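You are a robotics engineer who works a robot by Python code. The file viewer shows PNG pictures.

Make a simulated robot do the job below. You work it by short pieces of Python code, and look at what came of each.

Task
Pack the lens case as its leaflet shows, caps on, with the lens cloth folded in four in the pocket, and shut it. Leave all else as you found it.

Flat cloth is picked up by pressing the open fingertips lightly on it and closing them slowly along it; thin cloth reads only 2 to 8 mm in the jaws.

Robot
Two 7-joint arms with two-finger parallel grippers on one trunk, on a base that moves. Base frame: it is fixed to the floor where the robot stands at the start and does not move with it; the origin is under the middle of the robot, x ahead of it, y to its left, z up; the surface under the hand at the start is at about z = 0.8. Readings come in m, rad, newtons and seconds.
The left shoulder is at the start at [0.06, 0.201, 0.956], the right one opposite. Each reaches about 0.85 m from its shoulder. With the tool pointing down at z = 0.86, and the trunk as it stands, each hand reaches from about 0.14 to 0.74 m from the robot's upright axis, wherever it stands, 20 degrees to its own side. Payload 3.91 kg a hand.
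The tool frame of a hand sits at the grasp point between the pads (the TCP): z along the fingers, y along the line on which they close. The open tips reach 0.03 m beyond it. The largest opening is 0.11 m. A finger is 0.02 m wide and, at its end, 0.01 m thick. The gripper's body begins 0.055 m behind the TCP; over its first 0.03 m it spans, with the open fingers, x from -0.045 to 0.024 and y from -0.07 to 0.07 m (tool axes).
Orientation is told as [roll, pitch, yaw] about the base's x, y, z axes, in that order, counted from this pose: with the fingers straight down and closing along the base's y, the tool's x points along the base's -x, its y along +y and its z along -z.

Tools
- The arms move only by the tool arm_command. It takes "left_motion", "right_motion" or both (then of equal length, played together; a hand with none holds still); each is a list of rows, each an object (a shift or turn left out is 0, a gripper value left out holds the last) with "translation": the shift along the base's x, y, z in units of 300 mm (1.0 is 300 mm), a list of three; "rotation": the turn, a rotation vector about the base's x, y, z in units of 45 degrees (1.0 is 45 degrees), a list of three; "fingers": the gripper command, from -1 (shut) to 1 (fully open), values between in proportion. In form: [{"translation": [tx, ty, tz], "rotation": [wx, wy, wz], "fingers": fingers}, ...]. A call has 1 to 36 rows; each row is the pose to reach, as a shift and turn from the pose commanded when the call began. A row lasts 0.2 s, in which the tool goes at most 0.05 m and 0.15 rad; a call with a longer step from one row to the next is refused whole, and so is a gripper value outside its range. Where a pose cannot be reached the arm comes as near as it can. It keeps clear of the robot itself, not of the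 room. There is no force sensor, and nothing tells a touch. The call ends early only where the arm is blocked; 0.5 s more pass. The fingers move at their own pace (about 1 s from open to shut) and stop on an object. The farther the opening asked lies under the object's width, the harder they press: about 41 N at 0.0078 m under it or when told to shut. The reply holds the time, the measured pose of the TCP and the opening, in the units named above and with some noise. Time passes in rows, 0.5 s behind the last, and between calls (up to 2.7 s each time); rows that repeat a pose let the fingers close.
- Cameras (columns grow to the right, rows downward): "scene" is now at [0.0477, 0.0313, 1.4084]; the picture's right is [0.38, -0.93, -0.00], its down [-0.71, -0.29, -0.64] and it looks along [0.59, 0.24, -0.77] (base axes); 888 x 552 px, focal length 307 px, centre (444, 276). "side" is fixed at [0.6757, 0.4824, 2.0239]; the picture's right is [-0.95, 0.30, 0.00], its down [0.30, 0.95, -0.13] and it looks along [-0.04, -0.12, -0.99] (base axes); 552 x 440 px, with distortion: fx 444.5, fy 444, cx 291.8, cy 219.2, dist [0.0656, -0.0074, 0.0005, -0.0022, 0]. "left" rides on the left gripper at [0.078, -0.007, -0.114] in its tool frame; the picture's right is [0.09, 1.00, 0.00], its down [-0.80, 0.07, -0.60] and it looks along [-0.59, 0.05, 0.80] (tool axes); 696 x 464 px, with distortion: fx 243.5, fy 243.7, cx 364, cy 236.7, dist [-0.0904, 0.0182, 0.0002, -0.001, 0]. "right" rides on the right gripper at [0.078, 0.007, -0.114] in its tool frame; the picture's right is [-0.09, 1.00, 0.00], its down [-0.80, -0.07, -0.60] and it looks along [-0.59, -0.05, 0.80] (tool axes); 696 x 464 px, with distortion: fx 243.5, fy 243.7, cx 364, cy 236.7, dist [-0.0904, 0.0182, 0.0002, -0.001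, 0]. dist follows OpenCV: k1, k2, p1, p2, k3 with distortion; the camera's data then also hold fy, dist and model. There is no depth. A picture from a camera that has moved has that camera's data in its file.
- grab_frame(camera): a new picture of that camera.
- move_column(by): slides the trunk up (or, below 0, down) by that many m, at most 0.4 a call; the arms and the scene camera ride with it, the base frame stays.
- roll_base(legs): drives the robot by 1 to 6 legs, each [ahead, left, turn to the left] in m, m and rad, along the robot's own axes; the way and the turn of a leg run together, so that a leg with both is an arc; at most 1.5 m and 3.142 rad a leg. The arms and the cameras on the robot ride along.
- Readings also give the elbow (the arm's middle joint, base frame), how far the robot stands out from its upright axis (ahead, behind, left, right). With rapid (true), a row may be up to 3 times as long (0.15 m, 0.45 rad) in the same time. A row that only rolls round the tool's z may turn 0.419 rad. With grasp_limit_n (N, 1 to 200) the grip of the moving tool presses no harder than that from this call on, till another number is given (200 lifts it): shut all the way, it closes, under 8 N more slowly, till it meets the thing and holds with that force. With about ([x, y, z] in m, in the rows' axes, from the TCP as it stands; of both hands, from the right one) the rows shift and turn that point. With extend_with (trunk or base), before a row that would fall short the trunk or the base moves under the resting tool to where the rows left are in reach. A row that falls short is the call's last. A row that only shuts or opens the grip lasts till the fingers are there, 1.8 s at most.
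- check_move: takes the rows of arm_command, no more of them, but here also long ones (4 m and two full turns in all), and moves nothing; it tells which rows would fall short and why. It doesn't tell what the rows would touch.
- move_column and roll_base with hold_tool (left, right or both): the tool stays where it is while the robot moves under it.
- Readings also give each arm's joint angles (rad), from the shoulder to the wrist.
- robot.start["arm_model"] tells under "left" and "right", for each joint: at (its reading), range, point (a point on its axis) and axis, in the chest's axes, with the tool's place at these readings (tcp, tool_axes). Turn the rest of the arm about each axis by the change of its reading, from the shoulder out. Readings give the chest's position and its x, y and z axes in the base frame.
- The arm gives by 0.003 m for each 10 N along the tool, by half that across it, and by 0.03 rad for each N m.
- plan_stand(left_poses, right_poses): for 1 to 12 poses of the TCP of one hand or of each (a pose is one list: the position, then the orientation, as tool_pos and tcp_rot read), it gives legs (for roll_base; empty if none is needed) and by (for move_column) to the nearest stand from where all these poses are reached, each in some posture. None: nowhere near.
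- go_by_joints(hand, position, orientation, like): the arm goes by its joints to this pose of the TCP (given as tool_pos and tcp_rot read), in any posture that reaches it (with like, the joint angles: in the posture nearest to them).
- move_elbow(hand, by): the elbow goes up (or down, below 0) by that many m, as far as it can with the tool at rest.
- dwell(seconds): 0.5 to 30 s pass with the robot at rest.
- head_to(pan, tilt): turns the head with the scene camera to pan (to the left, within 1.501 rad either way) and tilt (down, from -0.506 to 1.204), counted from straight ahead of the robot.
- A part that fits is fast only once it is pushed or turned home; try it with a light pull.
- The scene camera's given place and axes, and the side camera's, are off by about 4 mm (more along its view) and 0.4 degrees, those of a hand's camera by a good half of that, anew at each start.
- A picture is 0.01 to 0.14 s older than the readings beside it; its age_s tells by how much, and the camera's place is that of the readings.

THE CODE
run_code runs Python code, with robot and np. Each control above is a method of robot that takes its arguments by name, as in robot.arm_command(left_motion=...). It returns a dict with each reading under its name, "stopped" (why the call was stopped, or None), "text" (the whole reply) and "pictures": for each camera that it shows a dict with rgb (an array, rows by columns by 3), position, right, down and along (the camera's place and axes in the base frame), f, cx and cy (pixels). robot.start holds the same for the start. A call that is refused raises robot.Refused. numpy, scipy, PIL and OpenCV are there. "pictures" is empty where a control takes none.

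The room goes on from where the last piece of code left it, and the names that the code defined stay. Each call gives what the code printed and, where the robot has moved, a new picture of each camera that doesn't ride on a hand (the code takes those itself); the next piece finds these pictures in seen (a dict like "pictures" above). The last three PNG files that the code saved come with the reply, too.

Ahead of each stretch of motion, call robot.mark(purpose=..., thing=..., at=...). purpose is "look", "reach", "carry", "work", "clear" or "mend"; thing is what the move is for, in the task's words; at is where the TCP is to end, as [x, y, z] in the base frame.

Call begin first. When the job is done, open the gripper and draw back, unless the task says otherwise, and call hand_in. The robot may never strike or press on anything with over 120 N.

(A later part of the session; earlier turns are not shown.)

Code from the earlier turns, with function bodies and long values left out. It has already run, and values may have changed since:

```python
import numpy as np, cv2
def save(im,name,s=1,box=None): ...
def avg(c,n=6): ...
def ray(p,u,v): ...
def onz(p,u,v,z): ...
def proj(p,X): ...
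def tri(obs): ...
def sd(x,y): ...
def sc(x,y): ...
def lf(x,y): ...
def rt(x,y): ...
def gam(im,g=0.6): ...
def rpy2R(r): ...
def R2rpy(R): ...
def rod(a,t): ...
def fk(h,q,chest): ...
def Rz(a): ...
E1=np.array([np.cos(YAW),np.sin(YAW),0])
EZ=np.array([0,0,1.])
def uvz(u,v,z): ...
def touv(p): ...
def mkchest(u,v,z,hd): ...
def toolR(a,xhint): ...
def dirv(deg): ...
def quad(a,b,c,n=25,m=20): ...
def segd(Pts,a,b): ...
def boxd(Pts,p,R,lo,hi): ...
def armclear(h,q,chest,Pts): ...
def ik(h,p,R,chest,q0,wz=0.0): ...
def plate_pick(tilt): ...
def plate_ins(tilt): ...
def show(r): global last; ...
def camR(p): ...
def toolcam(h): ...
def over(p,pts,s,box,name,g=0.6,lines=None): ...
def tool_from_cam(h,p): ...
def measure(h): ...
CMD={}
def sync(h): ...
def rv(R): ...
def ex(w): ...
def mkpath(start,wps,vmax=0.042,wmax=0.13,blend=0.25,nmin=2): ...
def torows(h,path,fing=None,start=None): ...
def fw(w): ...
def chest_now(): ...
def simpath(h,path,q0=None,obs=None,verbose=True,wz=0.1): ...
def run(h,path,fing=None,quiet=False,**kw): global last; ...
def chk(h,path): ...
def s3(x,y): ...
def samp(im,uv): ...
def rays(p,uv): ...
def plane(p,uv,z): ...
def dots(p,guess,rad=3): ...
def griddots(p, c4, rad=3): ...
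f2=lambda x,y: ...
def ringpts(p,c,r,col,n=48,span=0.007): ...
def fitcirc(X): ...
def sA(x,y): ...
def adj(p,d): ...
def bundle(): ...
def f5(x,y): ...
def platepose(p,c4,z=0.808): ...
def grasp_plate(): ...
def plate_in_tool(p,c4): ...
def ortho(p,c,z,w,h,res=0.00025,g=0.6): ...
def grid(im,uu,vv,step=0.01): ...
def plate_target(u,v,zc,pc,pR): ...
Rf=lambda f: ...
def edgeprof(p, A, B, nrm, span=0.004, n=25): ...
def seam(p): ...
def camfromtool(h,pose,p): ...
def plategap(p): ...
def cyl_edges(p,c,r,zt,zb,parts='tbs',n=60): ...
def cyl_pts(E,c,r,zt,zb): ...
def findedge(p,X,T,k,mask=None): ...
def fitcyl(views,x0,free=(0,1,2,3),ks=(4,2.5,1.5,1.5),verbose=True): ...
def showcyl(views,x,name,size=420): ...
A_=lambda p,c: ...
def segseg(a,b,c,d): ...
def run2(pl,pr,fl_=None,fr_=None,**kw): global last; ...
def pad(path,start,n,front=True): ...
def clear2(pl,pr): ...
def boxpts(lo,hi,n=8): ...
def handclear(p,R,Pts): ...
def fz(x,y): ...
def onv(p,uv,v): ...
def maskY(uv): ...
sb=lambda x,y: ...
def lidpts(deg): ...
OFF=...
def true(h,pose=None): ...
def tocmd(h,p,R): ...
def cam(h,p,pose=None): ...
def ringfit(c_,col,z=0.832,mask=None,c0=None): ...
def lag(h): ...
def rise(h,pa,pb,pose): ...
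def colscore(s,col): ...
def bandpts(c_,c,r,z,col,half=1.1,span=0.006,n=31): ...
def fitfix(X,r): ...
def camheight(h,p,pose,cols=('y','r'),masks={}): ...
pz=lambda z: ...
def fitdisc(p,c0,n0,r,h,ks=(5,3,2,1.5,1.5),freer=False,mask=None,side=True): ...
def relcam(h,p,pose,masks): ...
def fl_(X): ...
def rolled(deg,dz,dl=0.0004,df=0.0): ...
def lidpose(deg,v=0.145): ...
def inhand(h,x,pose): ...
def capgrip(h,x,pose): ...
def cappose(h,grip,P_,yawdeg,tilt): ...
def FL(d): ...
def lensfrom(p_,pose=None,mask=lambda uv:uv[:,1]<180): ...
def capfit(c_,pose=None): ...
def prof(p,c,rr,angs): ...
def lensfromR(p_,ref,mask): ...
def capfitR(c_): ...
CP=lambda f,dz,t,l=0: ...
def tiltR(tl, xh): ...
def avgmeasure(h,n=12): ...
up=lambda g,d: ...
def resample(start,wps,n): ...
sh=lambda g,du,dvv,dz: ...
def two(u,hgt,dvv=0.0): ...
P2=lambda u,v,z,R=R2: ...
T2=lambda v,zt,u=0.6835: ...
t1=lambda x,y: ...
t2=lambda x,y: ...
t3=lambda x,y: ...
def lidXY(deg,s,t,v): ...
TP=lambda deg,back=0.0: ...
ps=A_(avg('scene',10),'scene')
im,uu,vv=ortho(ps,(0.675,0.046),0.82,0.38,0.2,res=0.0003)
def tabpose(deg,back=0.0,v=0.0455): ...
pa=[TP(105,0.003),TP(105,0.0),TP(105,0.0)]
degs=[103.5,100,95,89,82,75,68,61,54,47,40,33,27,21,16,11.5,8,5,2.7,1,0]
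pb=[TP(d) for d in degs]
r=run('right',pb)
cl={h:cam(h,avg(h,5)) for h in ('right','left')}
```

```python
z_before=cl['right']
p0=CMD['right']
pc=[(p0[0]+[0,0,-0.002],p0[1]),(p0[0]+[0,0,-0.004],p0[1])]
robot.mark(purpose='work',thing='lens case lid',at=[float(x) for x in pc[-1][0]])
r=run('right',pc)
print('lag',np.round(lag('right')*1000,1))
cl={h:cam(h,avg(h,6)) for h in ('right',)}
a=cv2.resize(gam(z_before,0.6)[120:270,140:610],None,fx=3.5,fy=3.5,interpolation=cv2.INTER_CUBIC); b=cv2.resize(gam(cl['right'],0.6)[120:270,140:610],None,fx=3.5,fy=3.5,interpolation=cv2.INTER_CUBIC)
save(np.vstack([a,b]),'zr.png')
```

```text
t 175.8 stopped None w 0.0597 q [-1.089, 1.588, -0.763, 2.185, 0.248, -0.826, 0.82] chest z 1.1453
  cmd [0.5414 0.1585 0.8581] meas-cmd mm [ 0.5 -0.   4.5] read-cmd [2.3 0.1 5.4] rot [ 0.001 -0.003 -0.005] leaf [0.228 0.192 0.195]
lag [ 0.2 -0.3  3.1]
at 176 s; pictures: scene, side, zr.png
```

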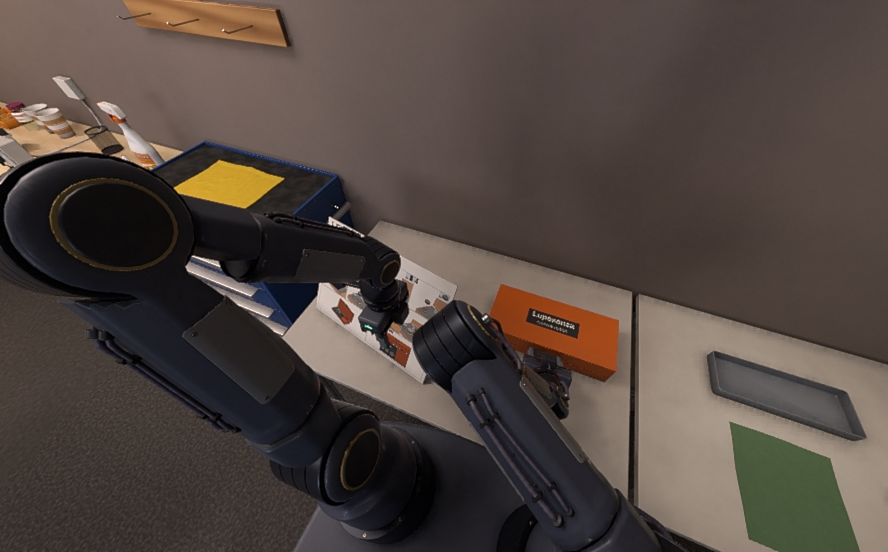

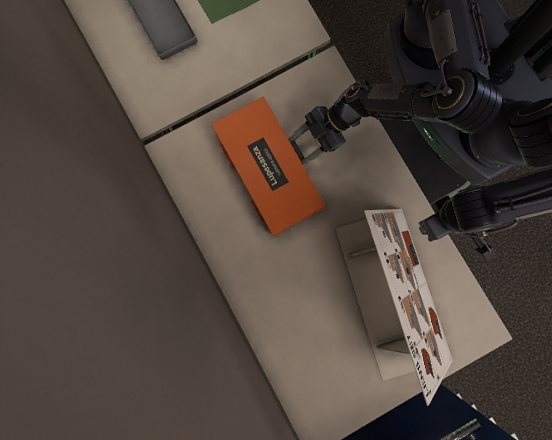

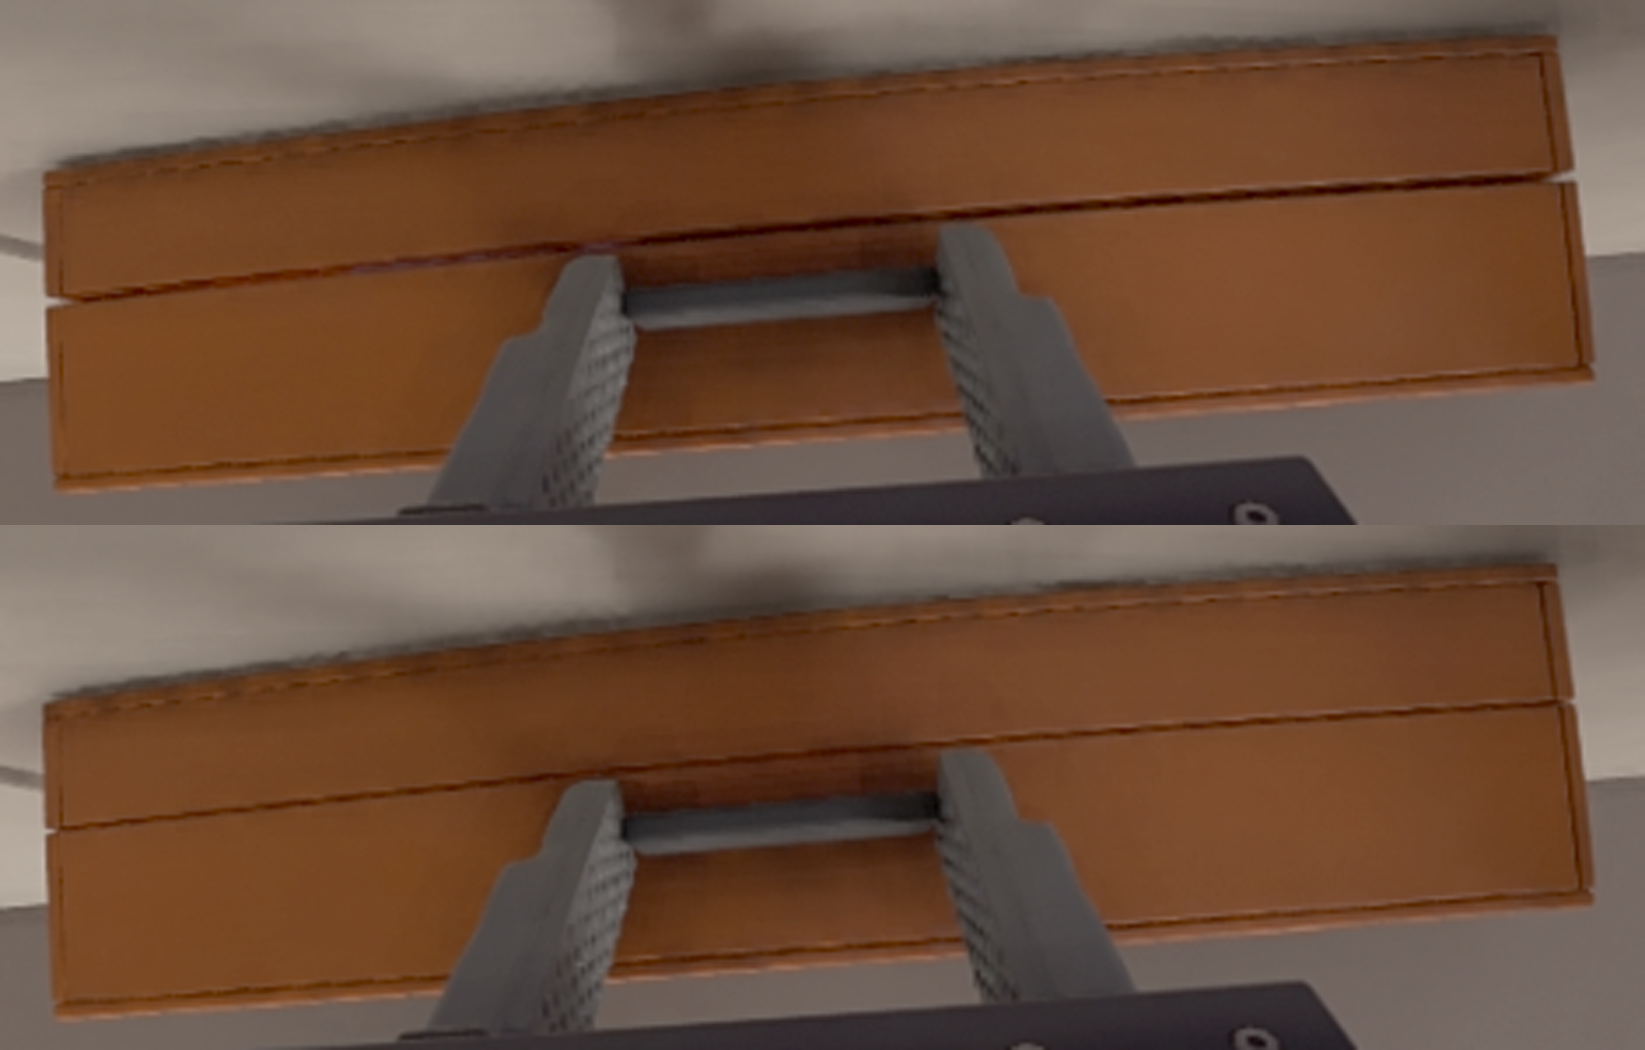

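```python
pz=TP(0); pe=(pz[0]+[0,0,-0.001],pz[1])
back=mkpath(pe,[TP(0,0.03),tocmd('right',uvz(0.515,-0.01,0.985),tiltR(35,-E1))],vmax=0.035)
pc=[pe,pe]+back
qs=simpath('right',pc,verbose=False)
for (p,R),q in zip(pc,qs): print(np.round(touv(p+0.03*R[:,2]),3),np.round(q,2))
t=robot.check_move(right_motion=torows('right',pc))['text']; print(t)
assert 'every row' in t
robot.mark(purpose='clear',thing='lens case lid',at=[float(x) for x in pc[-1][0]])
r=run('right',pc,[-1,fw(0.085)]+[fw(0.085)]*len(back),grasp_limit_n=10)
cl={h:cam(h,avg(h,6)) for h in ('right','left')}
save(gam(cl['right'],0.6),'zr.png',2.4)
```

```text
[0.586 0.045 0.843] [-1.07  1.58 -0.75  2.18  0.25 -0.83  0.8 ]
[0.586 0.045 0.843] [-1.06  1.57 -0.74  2.18  0.26 -0.84  0.78]
[0.573 0.045 0.853] [-1.08  1.54 -0.73  2.23  0.27 -0.85  0.76]
[0.558 0.037 0.876] [-1.09  1.42 -0.75  2.32  0.19 -0.82  0.74]
[0.549 0.022 0.902] [-1.06  1.23 -0.8   2.38  0.03 -0.72  0.7 ]
[0.541 0.007 0.928] [-1.05  1.03 -0.86  2.41 -0.11 -0.56  0.65]
[ 0.534 -0.005  0.949] [-1.04  0.86 -0.9   2.42 -0.21 -0.4   0.61]
[ 0.531 -0.01   0.959] [-1.04  0.79 -0.92  2.42 -0.25 -0.32  0.59]
every row is in reach
t 178.4 stopped None w 0.0848 q [-1.093, 0.805, -0.979, 2.417, -0.391, -0.318, 0.745] chest z 1.1448
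  cmd [0.5051 0.0943 0.9832] meas-cmd mm [ 0.9 -0.8  2. ] read-cmd [ 0.9 -0.8  2.1] rot [ 0.003  0.002 -0.   ] leaf [0.427 0.293 0.245]
at 178 s; pictures: scene, side, zr.png
```

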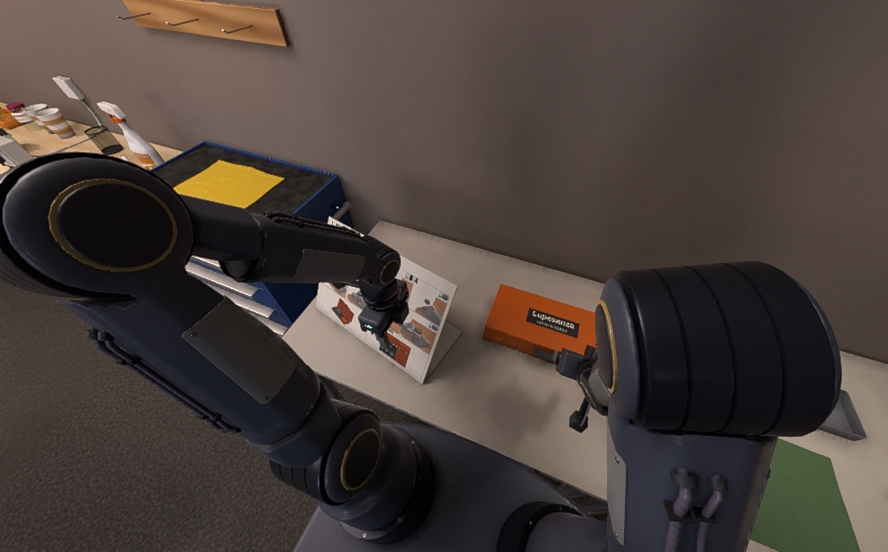

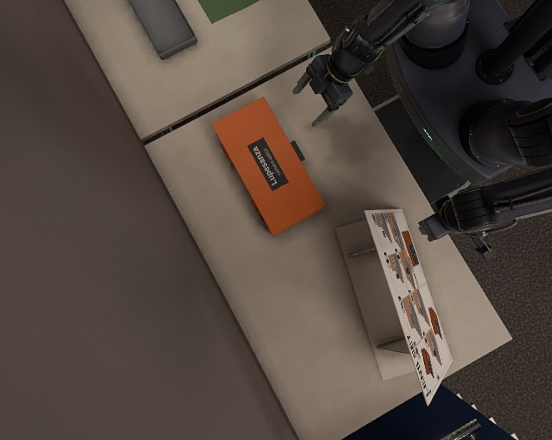

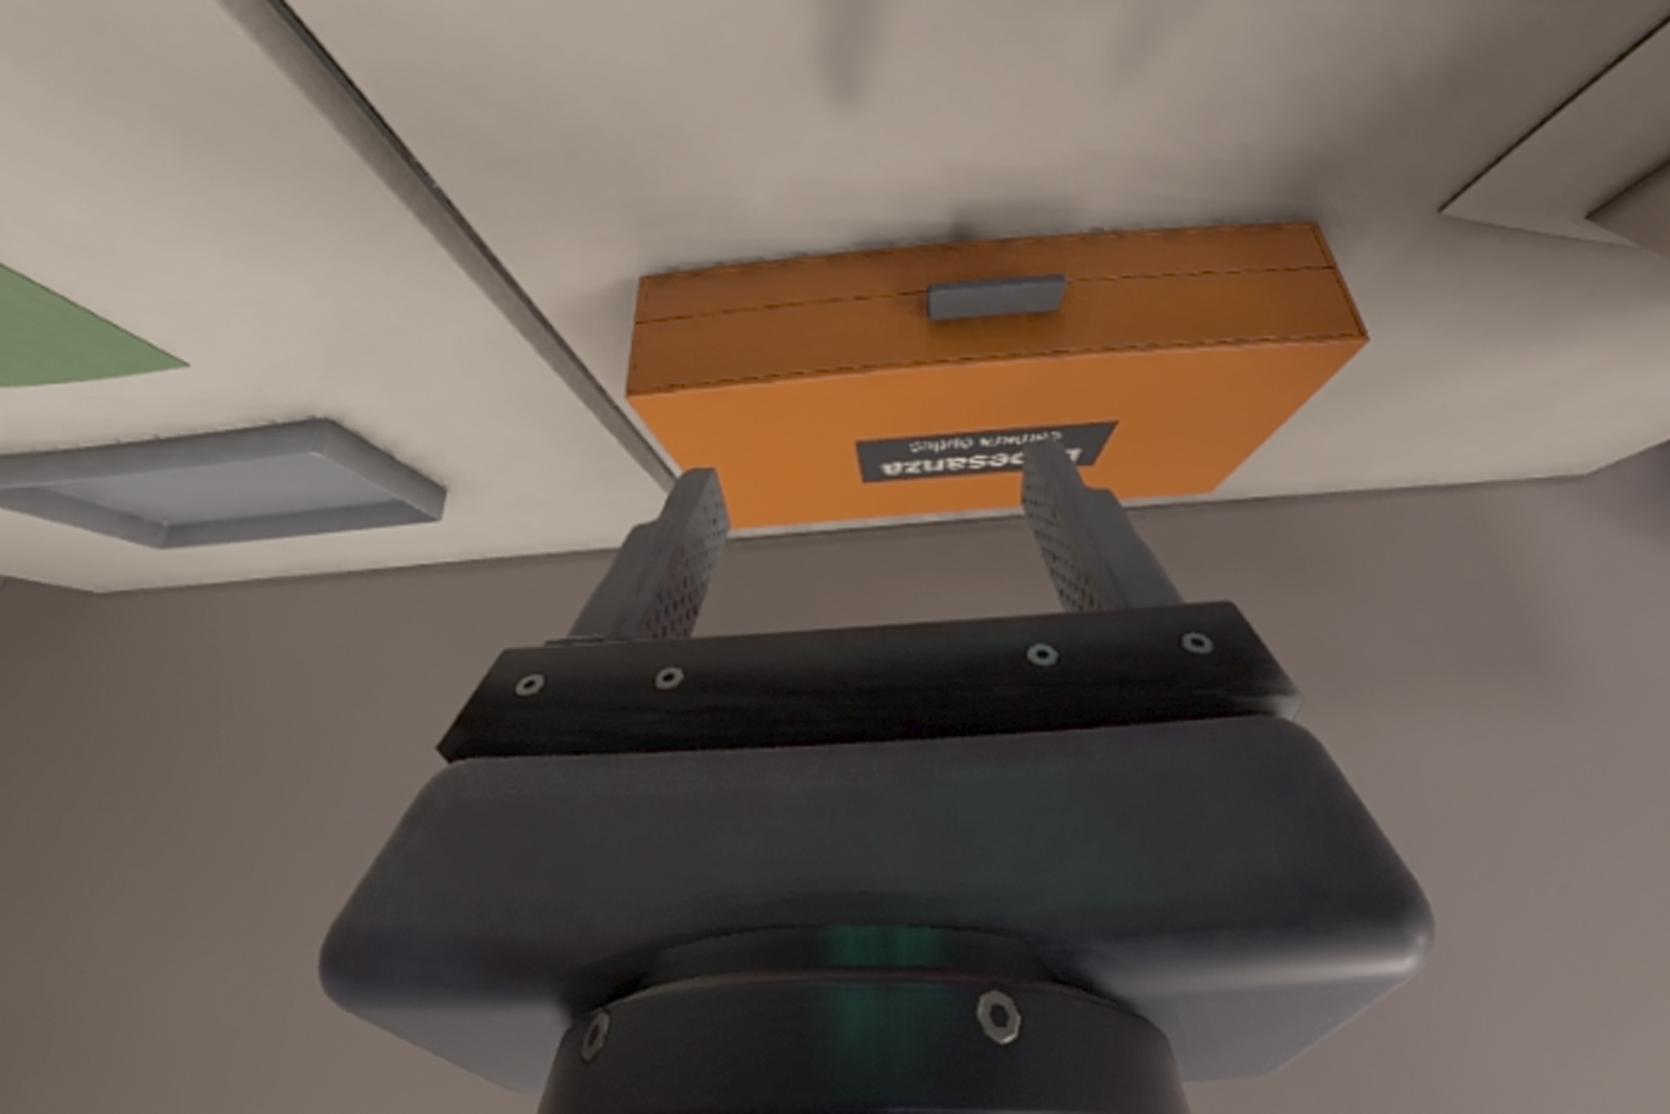

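```python
s0=robot.start['pictures']['side']['rgb']; s1=avg('side',4)['rgb']
a=np.asarray(s0).astype(float); b=np.asarray(s1).astype(float)
save(np.hstack([gam({'rgb':s0},0.7),gam({'rgb':s1},0.7),np.clip(abs(a-b)*3,0,255)]),'cmp.png',1.05)
print(last['left_width'],last['right_width'],np.round(touv(np.array(last['right_tool_pos'])),3),np.round(touv(np.array(last['left_tool_pos'])),3))
```

```text
0.0498 0.0848 [ 0.514 -0.011  0.985] [0.42  0.389 1.033]
at 178 s; pictures: cmp.png
```

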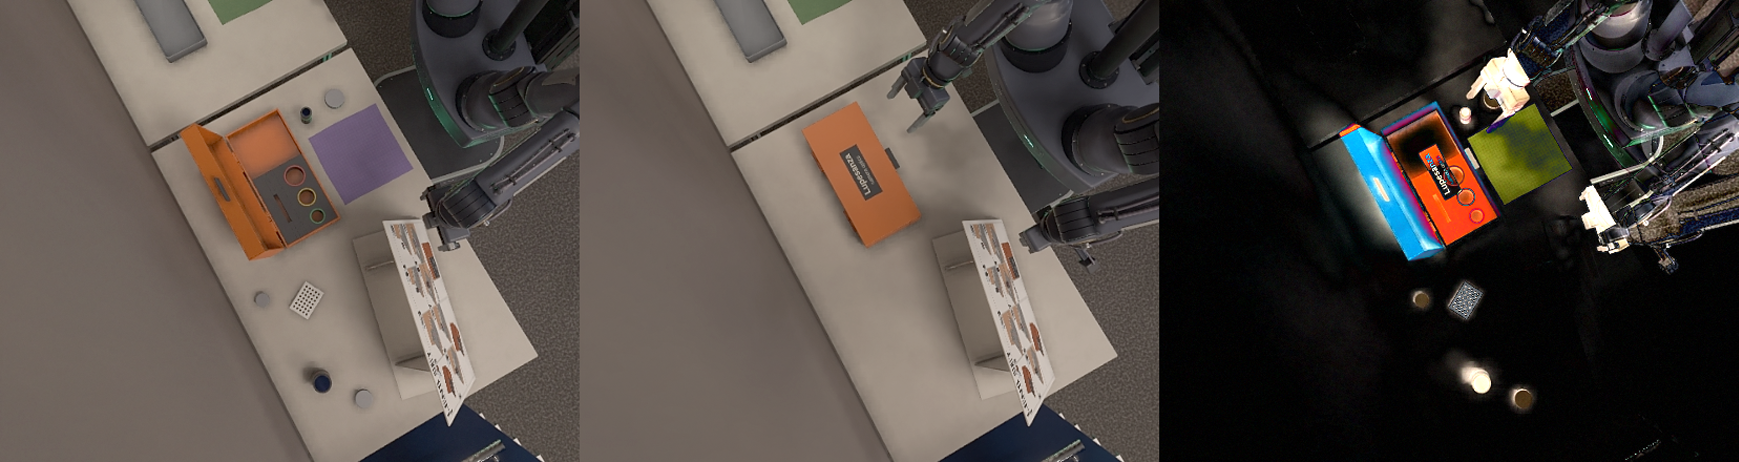

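Request:
hand_in()

```text
Handed in.
```

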